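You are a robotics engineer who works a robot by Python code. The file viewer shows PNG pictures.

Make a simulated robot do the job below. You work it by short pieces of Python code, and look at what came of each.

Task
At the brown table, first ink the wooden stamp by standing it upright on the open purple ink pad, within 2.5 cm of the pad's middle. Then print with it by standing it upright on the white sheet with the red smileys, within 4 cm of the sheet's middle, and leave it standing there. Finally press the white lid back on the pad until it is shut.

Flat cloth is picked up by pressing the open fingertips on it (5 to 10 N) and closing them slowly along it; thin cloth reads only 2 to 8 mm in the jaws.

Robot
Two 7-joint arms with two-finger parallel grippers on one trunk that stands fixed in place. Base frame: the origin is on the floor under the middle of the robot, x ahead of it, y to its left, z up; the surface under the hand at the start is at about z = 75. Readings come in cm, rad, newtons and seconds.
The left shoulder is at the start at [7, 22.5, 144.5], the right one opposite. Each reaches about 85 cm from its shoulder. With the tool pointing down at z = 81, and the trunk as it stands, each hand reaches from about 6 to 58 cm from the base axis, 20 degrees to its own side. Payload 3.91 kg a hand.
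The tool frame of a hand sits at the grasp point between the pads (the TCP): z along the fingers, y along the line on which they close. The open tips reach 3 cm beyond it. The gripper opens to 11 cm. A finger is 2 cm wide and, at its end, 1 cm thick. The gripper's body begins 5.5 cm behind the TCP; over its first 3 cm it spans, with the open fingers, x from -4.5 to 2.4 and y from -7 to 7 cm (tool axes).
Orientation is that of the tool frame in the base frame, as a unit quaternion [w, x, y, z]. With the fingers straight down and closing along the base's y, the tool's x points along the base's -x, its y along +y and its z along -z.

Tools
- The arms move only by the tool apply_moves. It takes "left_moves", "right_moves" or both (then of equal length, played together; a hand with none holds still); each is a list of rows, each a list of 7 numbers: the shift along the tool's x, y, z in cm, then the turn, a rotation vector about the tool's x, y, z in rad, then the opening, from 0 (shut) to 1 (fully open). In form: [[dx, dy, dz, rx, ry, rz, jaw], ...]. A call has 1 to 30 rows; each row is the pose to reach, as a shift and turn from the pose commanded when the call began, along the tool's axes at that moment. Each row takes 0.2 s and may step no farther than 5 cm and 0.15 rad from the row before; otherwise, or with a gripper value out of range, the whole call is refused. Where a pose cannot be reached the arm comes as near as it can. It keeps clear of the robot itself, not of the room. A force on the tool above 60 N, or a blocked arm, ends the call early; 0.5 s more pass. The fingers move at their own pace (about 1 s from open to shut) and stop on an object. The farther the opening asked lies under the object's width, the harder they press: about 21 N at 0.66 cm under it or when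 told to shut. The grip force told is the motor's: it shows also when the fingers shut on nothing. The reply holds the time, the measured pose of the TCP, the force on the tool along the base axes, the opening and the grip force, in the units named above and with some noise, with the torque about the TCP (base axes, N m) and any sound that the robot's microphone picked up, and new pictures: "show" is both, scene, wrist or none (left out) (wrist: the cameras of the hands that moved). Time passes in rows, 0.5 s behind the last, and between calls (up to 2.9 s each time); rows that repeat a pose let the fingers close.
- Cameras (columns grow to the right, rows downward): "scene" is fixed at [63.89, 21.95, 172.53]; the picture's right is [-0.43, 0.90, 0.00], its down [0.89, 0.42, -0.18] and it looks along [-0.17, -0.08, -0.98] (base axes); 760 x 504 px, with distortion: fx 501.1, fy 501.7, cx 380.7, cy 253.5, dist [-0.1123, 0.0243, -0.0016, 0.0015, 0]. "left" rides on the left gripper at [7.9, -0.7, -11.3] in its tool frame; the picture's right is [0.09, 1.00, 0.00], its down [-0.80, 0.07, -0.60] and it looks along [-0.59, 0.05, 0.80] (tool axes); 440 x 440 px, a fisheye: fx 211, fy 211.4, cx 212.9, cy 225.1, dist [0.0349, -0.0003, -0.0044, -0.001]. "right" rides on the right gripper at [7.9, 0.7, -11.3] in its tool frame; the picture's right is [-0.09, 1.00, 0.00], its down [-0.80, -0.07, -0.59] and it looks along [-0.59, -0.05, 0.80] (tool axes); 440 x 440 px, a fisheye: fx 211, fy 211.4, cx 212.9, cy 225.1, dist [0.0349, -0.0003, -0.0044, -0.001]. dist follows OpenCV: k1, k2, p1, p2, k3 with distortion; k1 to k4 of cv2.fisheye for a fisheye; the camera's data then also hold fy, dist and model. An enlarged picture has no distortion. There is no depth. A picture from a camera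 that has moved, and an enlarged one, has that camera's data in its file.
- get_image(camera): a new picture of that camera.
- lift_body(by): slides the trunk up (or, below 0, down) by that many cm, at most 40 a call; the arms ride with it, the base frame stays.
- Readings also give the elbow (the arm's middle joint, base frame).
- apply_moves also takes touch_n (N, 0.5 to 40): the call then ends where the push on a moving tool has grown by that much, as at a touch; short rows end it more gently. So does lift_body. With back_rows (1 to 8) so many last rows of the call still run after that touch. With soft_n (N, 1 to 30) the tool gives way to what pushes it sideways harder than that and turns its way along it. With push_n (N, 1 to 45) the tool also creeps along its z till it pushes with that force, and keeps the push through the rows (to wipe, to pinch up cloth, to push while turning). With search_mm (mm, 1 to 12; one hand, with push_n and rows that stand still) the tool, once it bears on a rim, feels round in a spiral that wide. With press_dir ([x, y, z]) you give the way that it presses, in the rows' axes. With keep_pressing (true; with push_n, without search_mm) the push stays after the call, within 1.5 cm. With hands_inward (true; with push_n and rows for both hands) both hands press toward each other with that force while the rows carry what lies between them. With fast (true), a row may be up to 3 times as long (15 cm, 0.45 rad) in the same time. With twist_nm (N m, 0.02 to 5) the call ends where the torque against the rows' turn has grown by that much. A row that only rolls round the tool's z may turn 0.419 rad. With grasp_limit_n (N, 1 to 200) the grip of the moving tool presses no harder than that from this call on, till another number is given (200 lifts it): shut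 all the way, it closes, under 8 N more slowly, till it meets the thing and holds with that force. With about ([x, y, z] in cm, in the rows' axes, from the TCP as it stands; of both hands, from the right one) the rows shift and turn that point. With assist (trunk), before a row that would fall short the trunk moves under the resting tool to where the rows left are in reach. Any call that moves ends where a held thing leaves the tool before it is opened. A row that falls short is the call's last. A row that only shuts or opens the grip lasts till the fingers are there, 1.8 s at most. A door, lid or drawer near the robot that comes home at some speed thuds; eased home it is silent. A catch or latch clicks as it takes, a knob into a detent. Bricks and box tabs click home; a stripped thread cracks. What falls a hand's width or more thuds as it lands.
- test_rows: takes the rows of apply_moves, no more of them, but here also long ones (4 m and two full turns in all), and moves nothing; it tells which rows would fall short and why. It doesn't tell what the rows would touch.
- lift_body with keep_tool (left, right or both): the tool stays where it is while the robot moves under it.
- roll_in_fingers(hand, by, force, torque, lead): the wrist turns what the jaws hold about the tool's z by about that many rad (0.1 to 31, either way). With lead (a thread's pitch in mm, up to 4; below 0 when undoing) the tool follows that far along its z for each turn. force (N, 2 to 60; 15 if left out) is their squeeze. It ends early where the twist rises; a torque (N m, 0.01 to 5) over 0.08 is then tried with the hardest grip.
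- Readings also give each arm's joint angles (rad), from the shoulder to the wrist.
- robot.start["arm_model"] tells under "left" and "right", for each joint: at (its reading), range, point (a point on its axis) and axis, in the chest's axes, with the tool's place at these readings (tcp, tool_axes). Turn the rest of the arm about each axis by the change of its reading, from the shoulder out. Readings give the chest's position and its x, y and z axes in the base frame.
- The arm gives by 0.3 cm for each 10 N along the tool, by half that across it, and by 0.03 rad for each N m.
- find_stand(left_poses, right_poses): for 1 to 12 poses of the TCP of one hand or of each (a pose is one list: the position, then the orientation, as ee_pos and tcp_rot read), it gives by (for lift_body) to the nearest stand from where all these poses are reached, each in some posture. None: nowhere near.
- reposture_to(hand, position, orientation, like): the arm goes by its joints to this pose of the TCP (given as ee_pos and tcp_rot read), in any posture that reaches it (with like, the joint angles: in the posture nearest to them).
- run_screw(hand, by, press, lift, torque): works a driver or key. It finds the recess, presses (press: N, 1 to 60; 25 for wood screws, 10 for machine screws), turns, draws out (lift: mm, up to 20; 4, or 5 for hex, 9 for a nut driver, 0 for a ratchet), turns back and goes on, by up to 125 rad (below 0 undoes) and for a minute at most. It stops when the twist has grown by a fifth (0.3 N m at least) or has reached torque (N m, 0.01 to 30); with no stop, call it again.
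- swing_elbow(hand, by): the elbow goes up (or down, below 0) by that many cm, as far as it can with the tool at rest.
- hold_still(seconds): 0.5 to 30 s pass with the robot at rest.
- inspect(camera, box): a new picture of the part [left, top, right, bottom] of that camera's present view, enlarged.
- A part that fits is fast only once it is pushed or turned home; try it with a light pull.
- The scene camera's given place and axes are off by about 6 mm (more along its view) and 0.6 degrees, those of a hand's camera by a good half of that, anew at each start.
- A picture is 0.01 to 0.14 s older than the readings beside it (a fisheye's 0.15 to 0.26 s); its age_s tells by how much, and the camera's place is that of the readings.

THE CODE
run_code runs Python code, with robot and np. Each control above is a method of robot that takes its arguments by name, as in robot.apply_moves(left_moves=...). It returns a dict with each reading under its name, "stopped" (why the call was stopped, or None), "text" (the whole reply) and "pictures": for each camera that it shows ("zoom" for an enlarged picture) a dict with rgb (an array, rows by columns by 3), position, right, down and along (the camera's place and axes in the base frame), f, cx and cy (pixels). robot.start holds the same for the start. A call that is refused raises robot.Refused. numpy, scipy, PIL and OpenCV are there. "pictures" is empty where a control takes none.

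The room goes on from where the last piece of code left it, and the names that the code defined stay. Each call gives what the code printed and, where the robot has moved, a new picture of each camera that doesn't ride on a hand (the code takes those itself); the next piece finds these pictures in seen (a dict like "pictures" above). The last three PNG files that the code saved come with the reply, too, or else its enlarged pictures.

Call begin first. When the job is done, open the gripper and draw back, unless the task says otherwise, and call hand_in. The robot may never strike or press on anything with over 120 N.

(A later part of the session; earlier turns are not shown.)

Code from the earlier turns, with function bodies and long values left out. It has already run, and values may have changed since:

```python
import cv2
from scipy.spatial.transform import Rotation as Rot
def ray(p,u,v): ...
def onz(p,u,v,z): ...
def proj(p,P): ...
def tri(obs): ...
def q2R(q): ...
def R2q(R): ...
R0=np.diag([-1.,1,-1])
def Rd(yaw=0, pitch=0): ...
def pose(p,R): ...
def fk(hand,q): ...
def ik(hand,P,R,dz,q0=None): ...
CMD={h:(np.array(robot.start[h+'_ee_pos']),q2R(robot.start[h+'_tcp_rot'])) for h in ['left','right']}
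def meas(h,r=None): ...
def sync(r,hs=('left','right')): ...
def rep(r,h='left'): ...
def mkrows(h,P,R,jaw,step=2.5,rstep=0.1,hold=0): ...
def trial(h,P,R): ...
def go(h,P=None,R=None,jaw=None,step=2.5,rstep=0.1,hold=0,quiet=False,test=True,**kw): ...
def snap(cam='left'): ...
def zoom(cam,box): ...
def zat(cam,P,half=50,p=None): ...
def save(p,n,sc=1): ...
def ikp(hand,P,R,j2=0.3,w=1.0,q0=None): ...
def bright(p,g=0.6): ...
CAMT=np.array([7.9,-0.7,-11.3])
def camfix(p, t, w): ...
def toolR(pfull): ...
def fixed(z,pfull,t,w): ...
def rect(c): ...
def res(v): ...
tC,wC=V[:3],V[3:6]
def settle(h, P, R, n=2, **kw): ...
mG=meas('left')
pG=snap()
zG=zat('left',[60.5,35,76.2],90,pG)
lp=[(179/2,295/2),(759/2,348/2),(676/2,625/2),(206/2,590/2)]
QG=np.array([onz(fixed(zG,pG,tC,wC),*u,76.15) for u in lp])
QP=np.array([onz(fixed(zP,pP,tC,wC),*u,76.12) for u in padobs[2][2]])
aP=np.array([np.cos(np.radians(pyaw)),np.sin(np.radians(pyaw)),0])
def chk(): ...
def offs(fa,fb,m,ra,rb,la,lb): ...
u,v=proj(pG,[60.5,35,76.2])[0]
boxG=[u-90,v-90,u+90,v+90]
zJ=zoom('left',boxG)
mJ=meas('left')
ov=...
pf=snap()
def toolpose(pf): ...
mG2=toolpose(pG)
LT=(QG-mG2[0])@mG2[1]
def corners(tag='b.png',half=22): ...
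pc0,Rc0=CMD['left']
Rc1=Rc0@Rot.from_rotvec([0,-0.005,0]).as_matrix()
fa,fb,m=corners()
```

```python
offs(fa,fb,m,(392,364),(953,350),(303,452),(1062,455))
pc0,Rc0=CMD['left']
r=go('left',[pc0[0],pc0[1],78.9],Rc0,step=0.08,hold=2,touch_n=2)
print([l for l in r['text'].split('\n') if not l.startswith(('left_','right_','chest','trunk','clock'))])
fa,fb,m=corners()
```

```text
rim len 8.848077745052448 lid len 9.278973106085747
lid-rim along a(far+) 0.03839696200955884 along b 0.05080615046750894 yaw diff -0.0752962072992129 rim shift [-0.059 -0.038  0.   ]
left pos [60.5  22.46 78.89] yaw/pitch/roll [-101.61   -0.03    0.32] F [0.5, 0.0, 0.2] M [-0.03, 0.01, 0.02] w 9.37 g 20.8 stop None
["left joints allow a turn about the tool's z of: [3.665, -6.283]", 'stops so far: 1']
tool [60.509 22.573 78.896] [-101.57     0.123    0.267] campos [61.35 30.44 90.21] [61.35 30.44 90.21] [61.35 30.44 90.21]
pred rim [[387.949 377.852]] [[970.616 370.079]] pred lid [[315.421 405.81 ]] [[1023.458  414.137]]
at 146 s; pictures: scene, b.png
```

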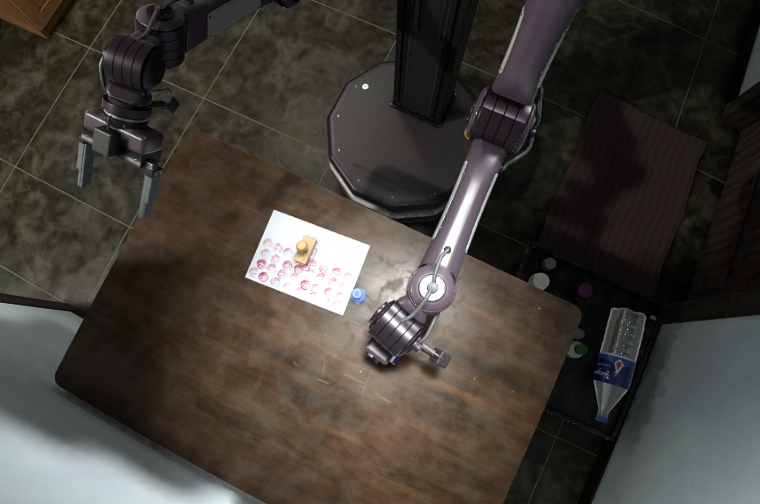

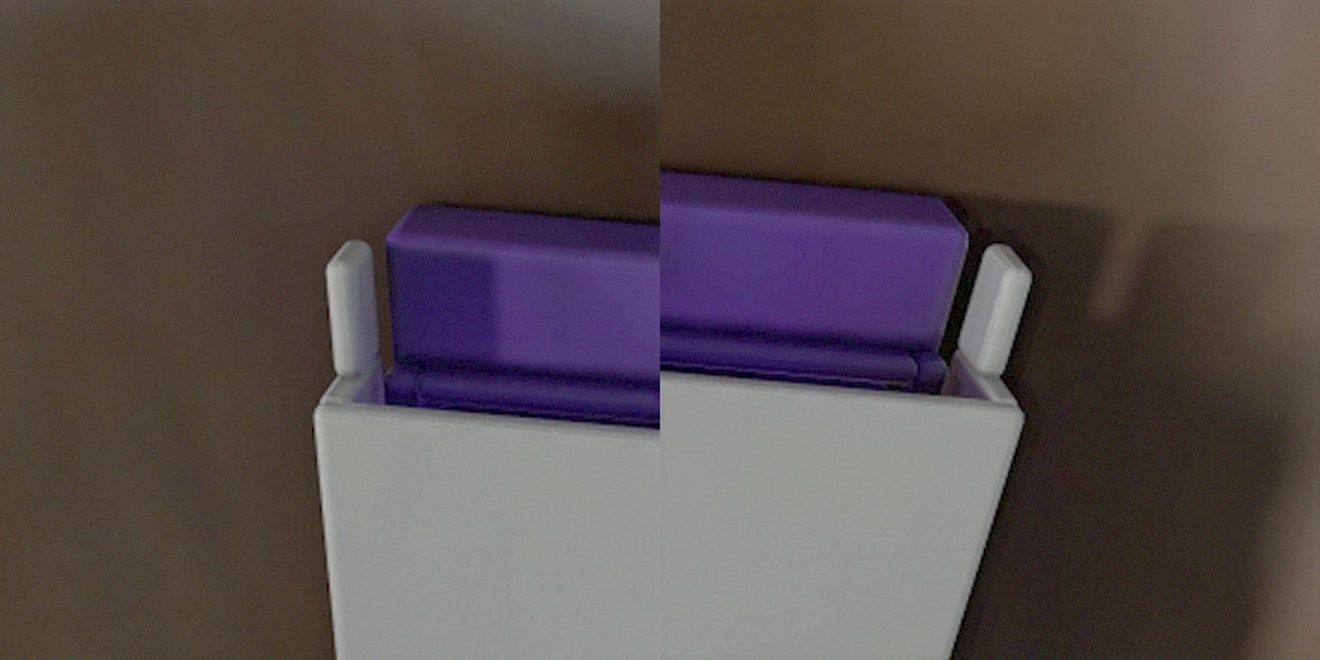

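```python
def extra(r): print([l for l in r['text'].split('\n') if not l.startswith(('left_','right_','chest','trunk','clock','left joints'))])
offs(fa,fb,m,(384,378),(945,366),(313,413),(1024,415))
pc0,Rc0=CMD['left']; xy=pc0[:2].copy()
r=go('left',[*xy,78.15],Rc0,step=0.06,hold=2,touch_n=4); extra(r)
fa,fb,m=corners()
```

```text
rim len 8.70703057214597 lid len 9.279184812498638
lid-rim along a(far+) 0.025588187961327342 along b 0.027884343169303986 yaw diff -0.07936881420018063 rim shift [-0.087  0.023  0.   ]
TEXT ["left joints allow a turn about the tool's z of: [3.665, -6.283]", 'stops so far: 1', "stopped in row 14 (left hand): the force on the tool changed by as much as was asked; the commanded pose now lies on the row's line, as far along as the tool got"]
left pos [60.47 22.62 78.44] yaw/pitch/roll [-101.61   -0.02    0.16] F [0.2, 0.5, 0.7] M [0.01, 0.01, -0.03] w 9.37 g 20.7 stop stopped in row 14 (left hand): the force on the tool changed by as much as was asked; the commanded pose now lies on the row's line, as far along as the tool got
['stops so far: 1', "stopped in row 14 (left hand): the force on the tool changed by as much as was asked; the commanded pose now lies on the row's line, as far along as the tool got"]
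tool [60.555 22.565 78.464] [-101.552    0.058    0.144] campos [61.42 30.44 89.77] [61.42 30.44 89.77] [61.42 30.44 89.77]
pred rim [[389.243 390.016]] [[986.343 372.475]] pred lid [[340.951 394.303]] [[1025.562  388.817]]
at 149 s; pictures: scene, b.png
```

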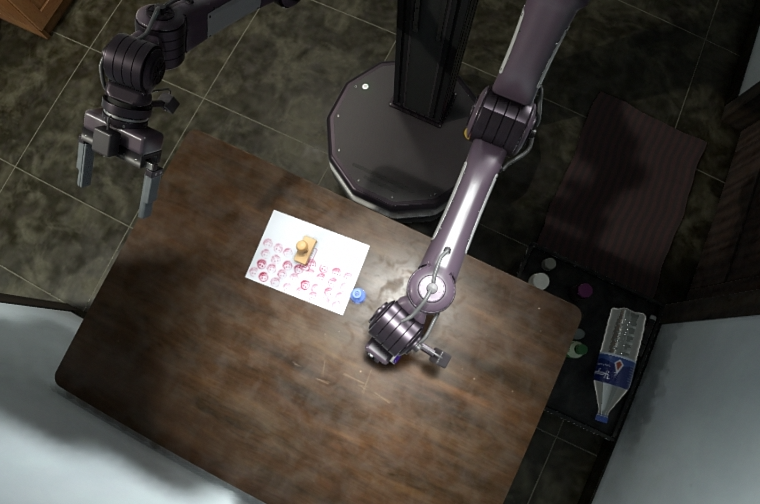

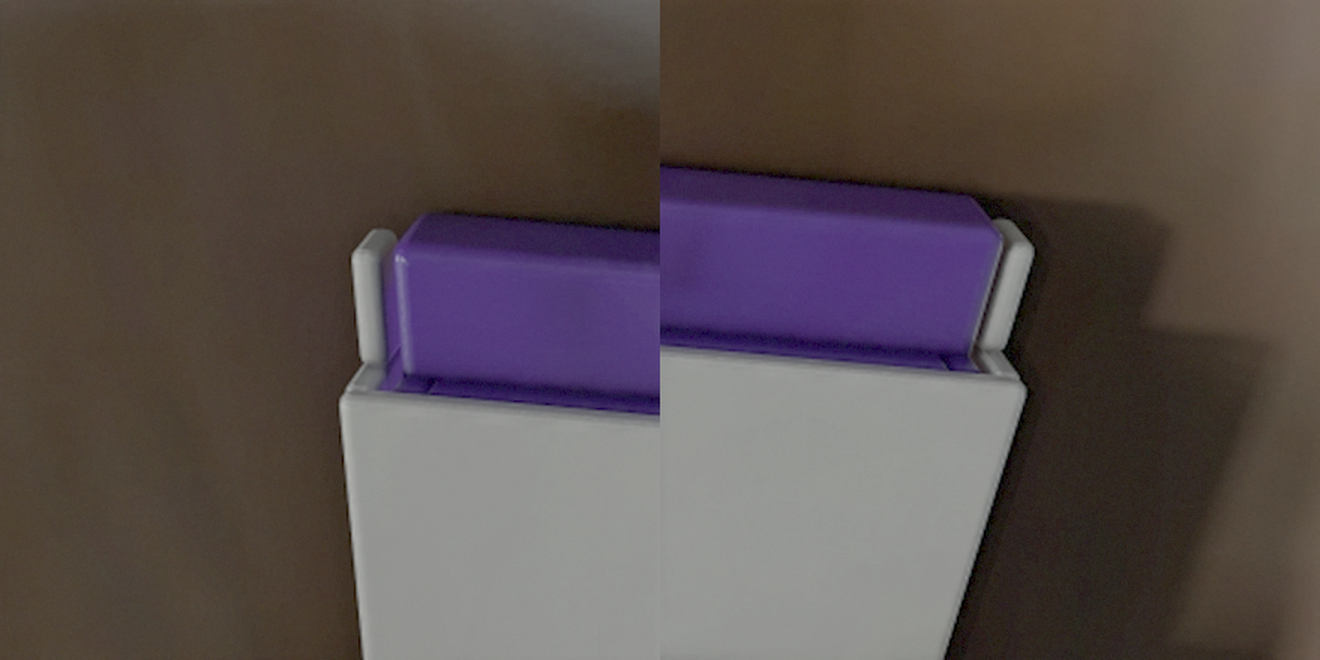

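```python
pc0,Rc0=CMD['left']; print(pc0)
r=go('left',[*xy,77.95],Rc0,step=0.05,hold=4,touch_n=16); extra(r)
print({k:v for k,v in r.items() if k not in ('text','pictures') and not k.startswith(('right','chest'))})
fa,fb,m=corners()
```

```text
[60.47 22.62 78.44]
left pos [60.57 22.2  78.45] yaw/pitch/roll [-101.61   -0.03    0.32] F [-1.1, 1.9, 9.4] M [-0.02, 0.1, -0.02] w 9.37 g 20.6 stop None
['heard: snap', 'stops so far: 1']
{'stopped': None, 'clock': 152.8, 'left_ee_pos': [60.57, 22.2, 78.45], 'left_tcp_rot': [0.002, 0.775, 0.632, 0.002], 'left_contact_force': [-1.1, 1.9, 9.4], 'left_mean force': [-1.12, 2.0, 9.21], 'left_moment': [-0.02, 0.1, -0.02], 'left_gripper_width': 9.37, 'left_gripper_force': 20.6, 'left_joint angles': [0.564, 0.031, 0.017, 0.962, -0.328, -1.518, -1.478], 'left_elbow': [24.85, 23.39, 101.01], "left joints allow a turn about the tool's z of": [3.665, -6.283], 'trunk travel left (down, up)': [-74.9, 19.1], 'heard': 'snap', 'stops so far': 1}
tool [60.737 22.323 78.448] [-101.513    0.178    0.26 ] campos [61.57 30.18 89.77] [61.57 30.18 89.77] [61.57 30.18 89.77]
pred rim [[385.539 382.032]] [[980.891 374.438]] pred lid [[382.77  424.194]] [[1049.56   426.084]]
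at 153 s; pictures: scene, b.png
```

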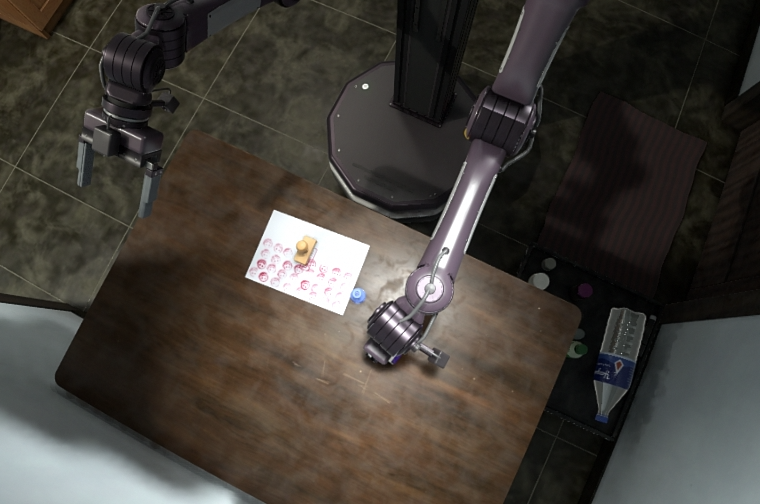

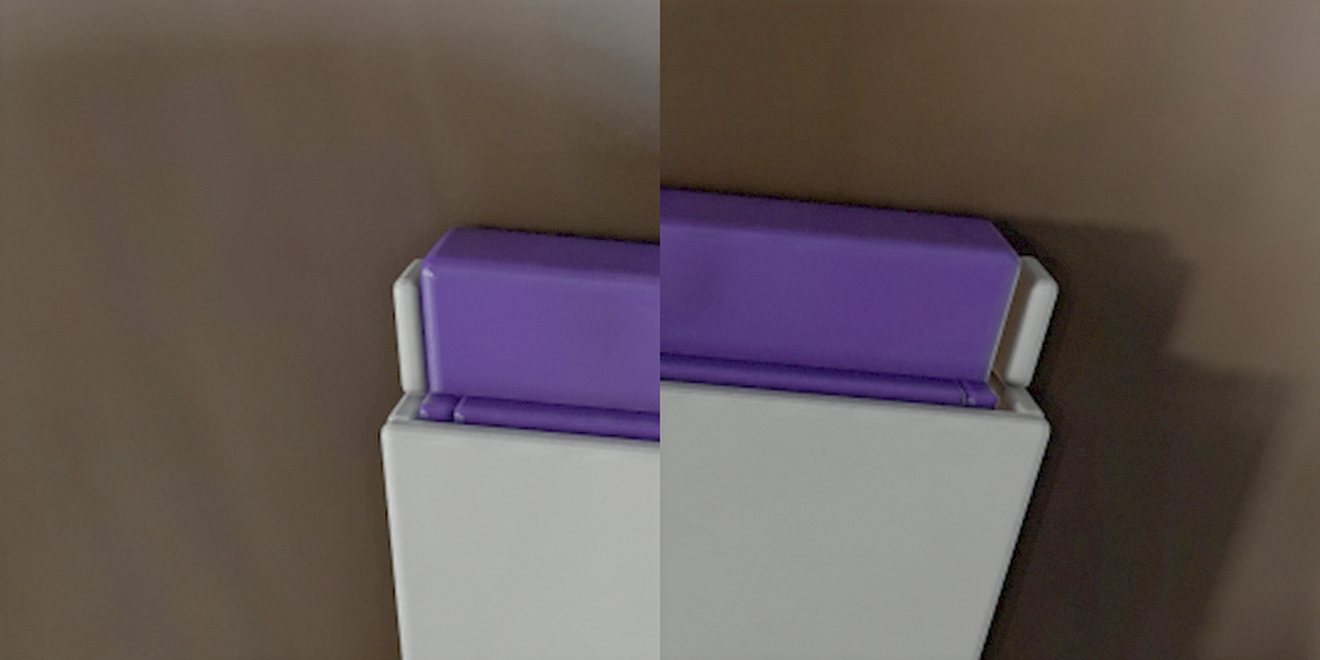

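```python
pc0,Rc0=CMD['left']
r=go('left',[*xy,78.5],Rc0,step=0.1,hold=2); extra(r)
zK0=zoom('left',boxG)
r=go('left',[*xy,79.15],Rc0,step=0.12,hold=3,touch_n=5); extra(r)
zK1=zoom('left',boxG)
save(bright(np.vstack([zK0['rgb'][90:230],zK1['rgb'][90:230]]),0.5),'a.png',3)
r=go('left',[*xy,78.2],Rc0,step=0.08,hold=2,touch_n=3); extra(r)
```

```text
left pos [60.54 22.25 78.42] yaw/pitch/roll [-101.61   -0.02    0.16] F [-0.2, 0.4, 1.0] M [-0.02, 0.0, -0.05] w 9.37 g 20.5 stop None
['stops so far: 1']
left pos [60.48 22.25 79.  ] yaw/pitch/roll [-101.61   -0.02    0.16] F [-0.5, -0.4, -0.7] M [0.0, -0.01, 0.05] w 9.37 g 21.2 stop None
['stops so far: 1']
TEXT ["left joints allow a turn about the tool's z of: [3.665, -6.283]", 'stops so far: 1', "stopped in row 12 (left hand): the force on the tool changed by as much as was asked; the commanded pose now lies on the row's line, as far along as the tool got"]
left pos [60.45 22.32 78.5 ] yaw/pitch/roll [-101.61   -0.02    0.16] F [0.0, 0.1, -0.2] M [-0.03, 0.03, -0.01] w 9.37 g 20.2 stop stopped in row 12 (left hand): the force on the tool changed by as much as was asked; the commanded pose now lies on the row's line, as far along as the tool got
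['stops so far: 1', "stopped in row 12 (left hand): the force on the tool changed by as much as was asked; the commanded pose now lies on the row's line, as far along as the tool got"]
at 159 s; pictures: scene, a.png
```

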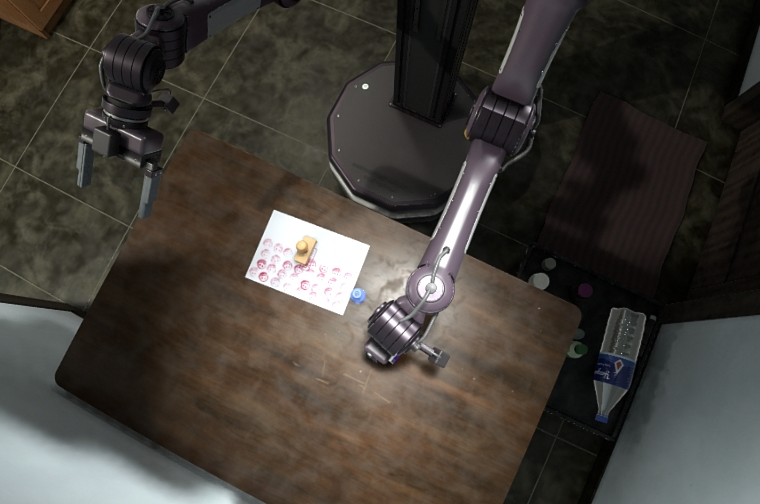

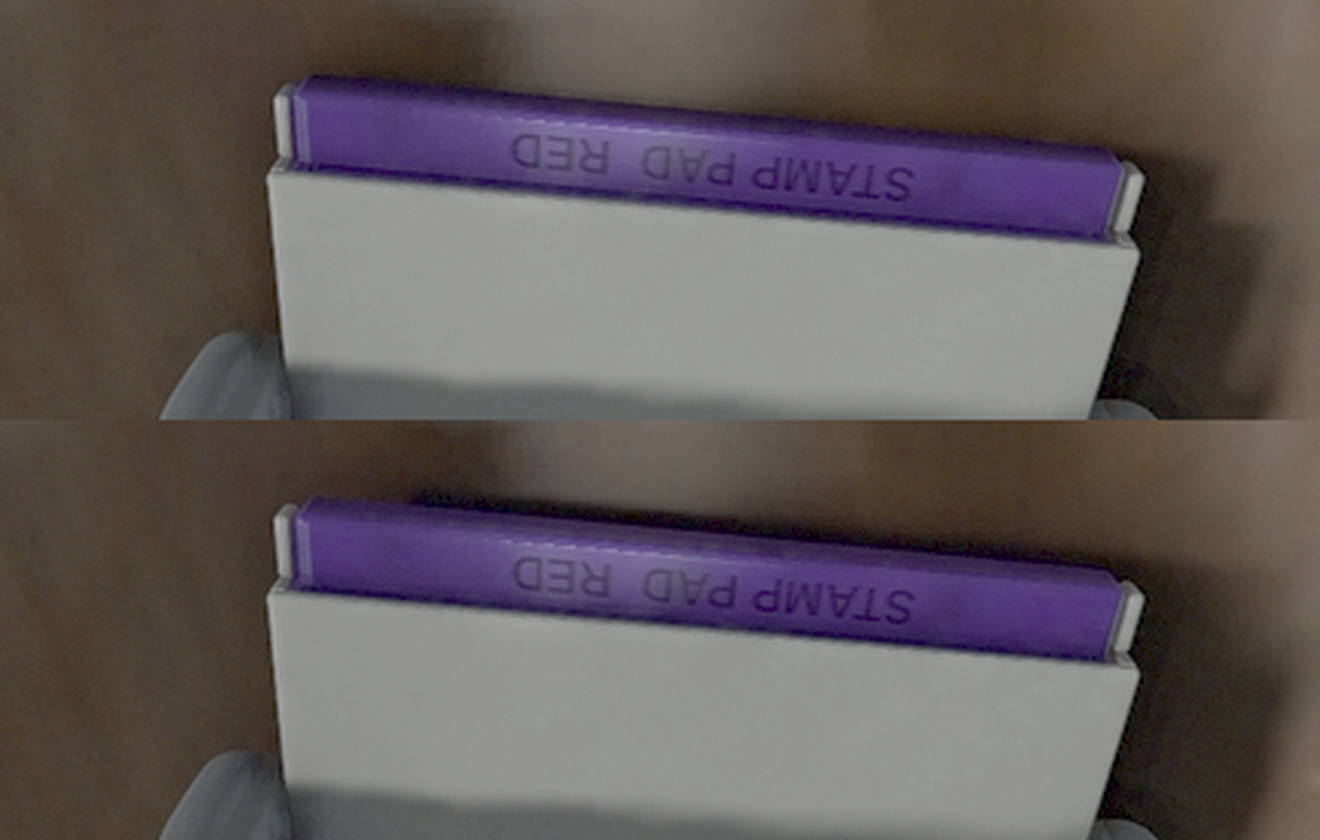

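```python
pc0,Rc0=CMD['left']
r=go('left',jaw=1.0,hold=5); extra(r)
r=go('left',pc0+[0,0,6],Rc0,step=0.8); extra(r)
go('left',[60,33,87],Rd(-60,10),step=2)
go('left',[60,38,93],Rd(-10,30),step=2,hold=2)
pE=snap(); zE=zat('left',[60.5,22.6,76],45,pE); save(bright(zE,0.7),'a.png',2)
sE=zoom('scene',[230,195,440,375]); save(sE,'b.png',1.6)
sF=zoom('scene',[360,298,435,368]); save(sF,'c.png')
```

```text
left pos [60.46 22.3  78.5 ] yaw/pitch/roll [-101.61   -0.02    0.16] F [0.2, 0.2, 0.2] M [-0.01, 0.01, -0.01] w 10.99 g 0.0 stop None
['stops so far: 1']
left pos [60.33 22.31 84.51] yaw/pitch/roll [-101.61   -0.02    0.16] F [0.6, 0.4, -0.2] M [-0.01, 0.01, 0.0] w 10.99 g 0.2 stop None
['stops so far: 1']
left pos [59.98 32.83 86.92] yaw/pitch/roll [-59.98   9.92   0.03] F [0.0, -0.4, 0.0] M [-0.01, 0.04, -0.02] w 10.99 g 0.1 stop None
left pos [60.15 37.93 92.89] yaw/pitch/roll [-9.86 29.88  0.02] F [1.1, -0.3, 0.1] M [0.0, -0.02, -0.01] w 10.99 g 0.1 stop None
at 168 s; pictures: scene, a.png, b.png, c.png
```

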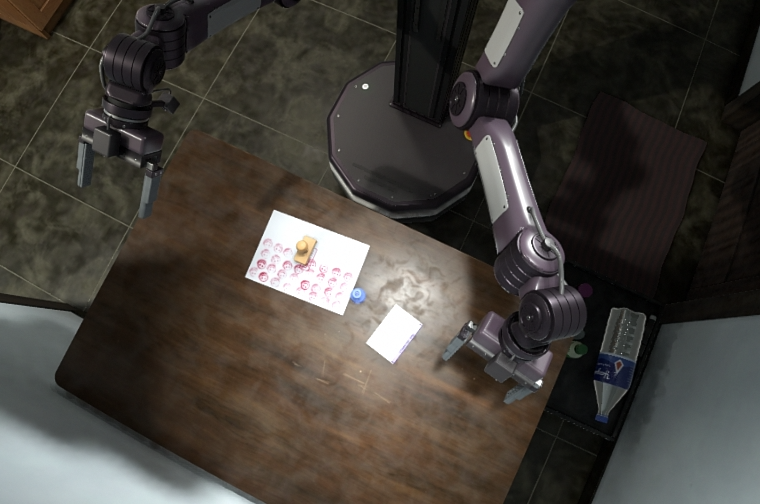

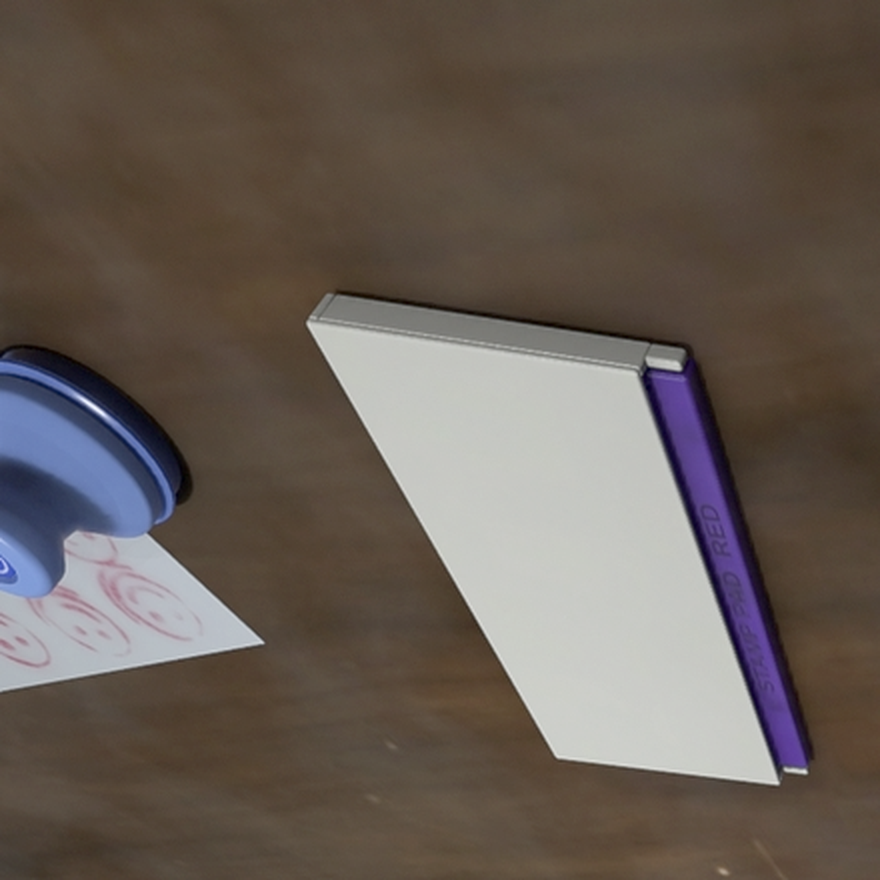

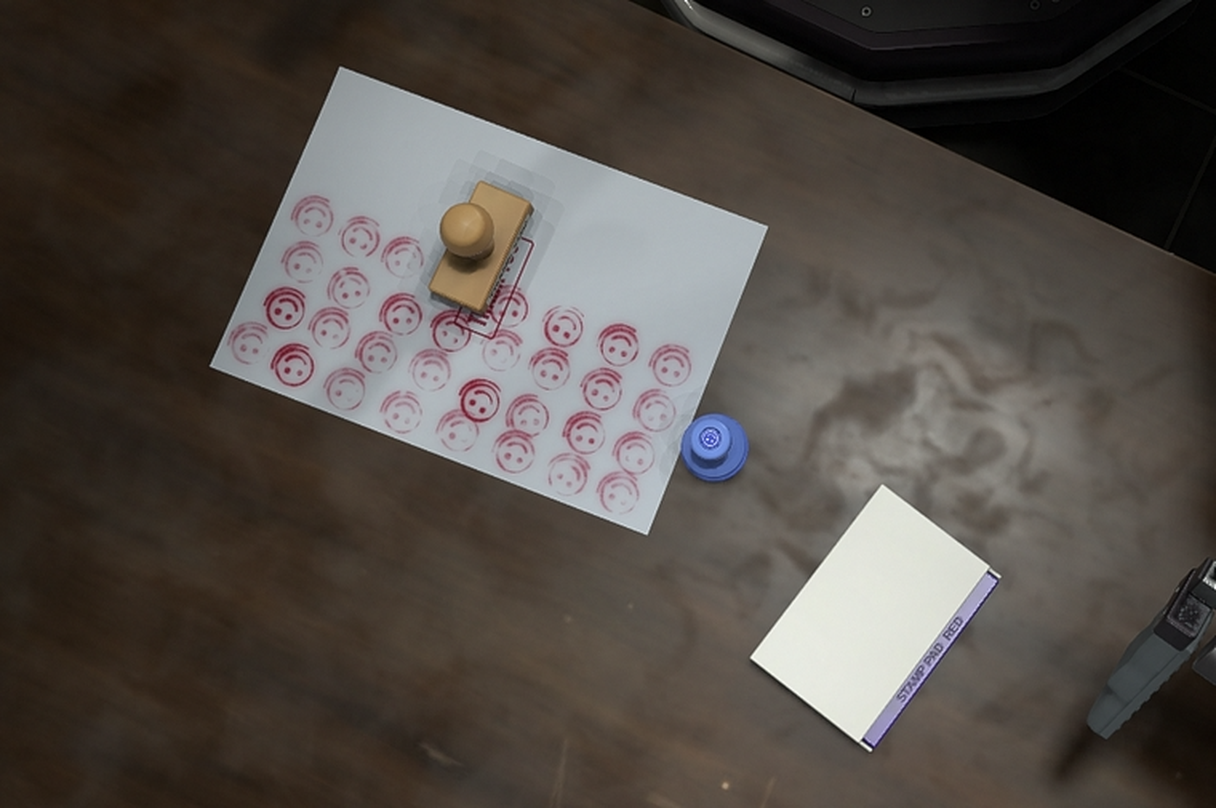

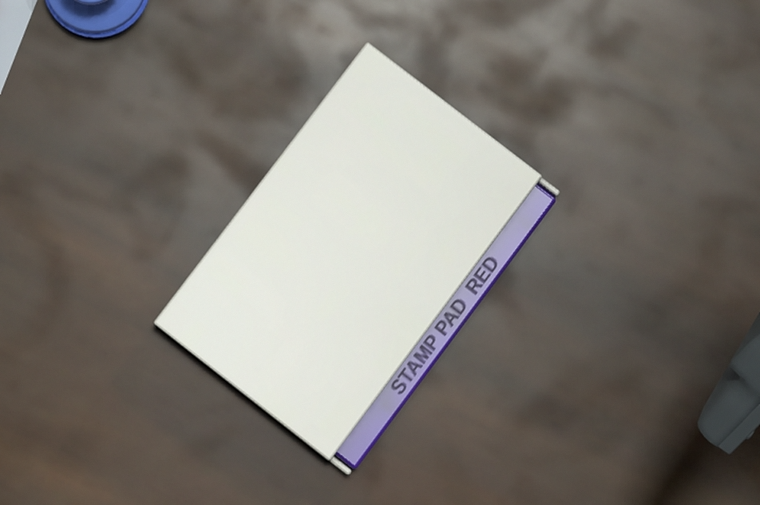

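Request:
hand_in()

```text
Handed in.
```

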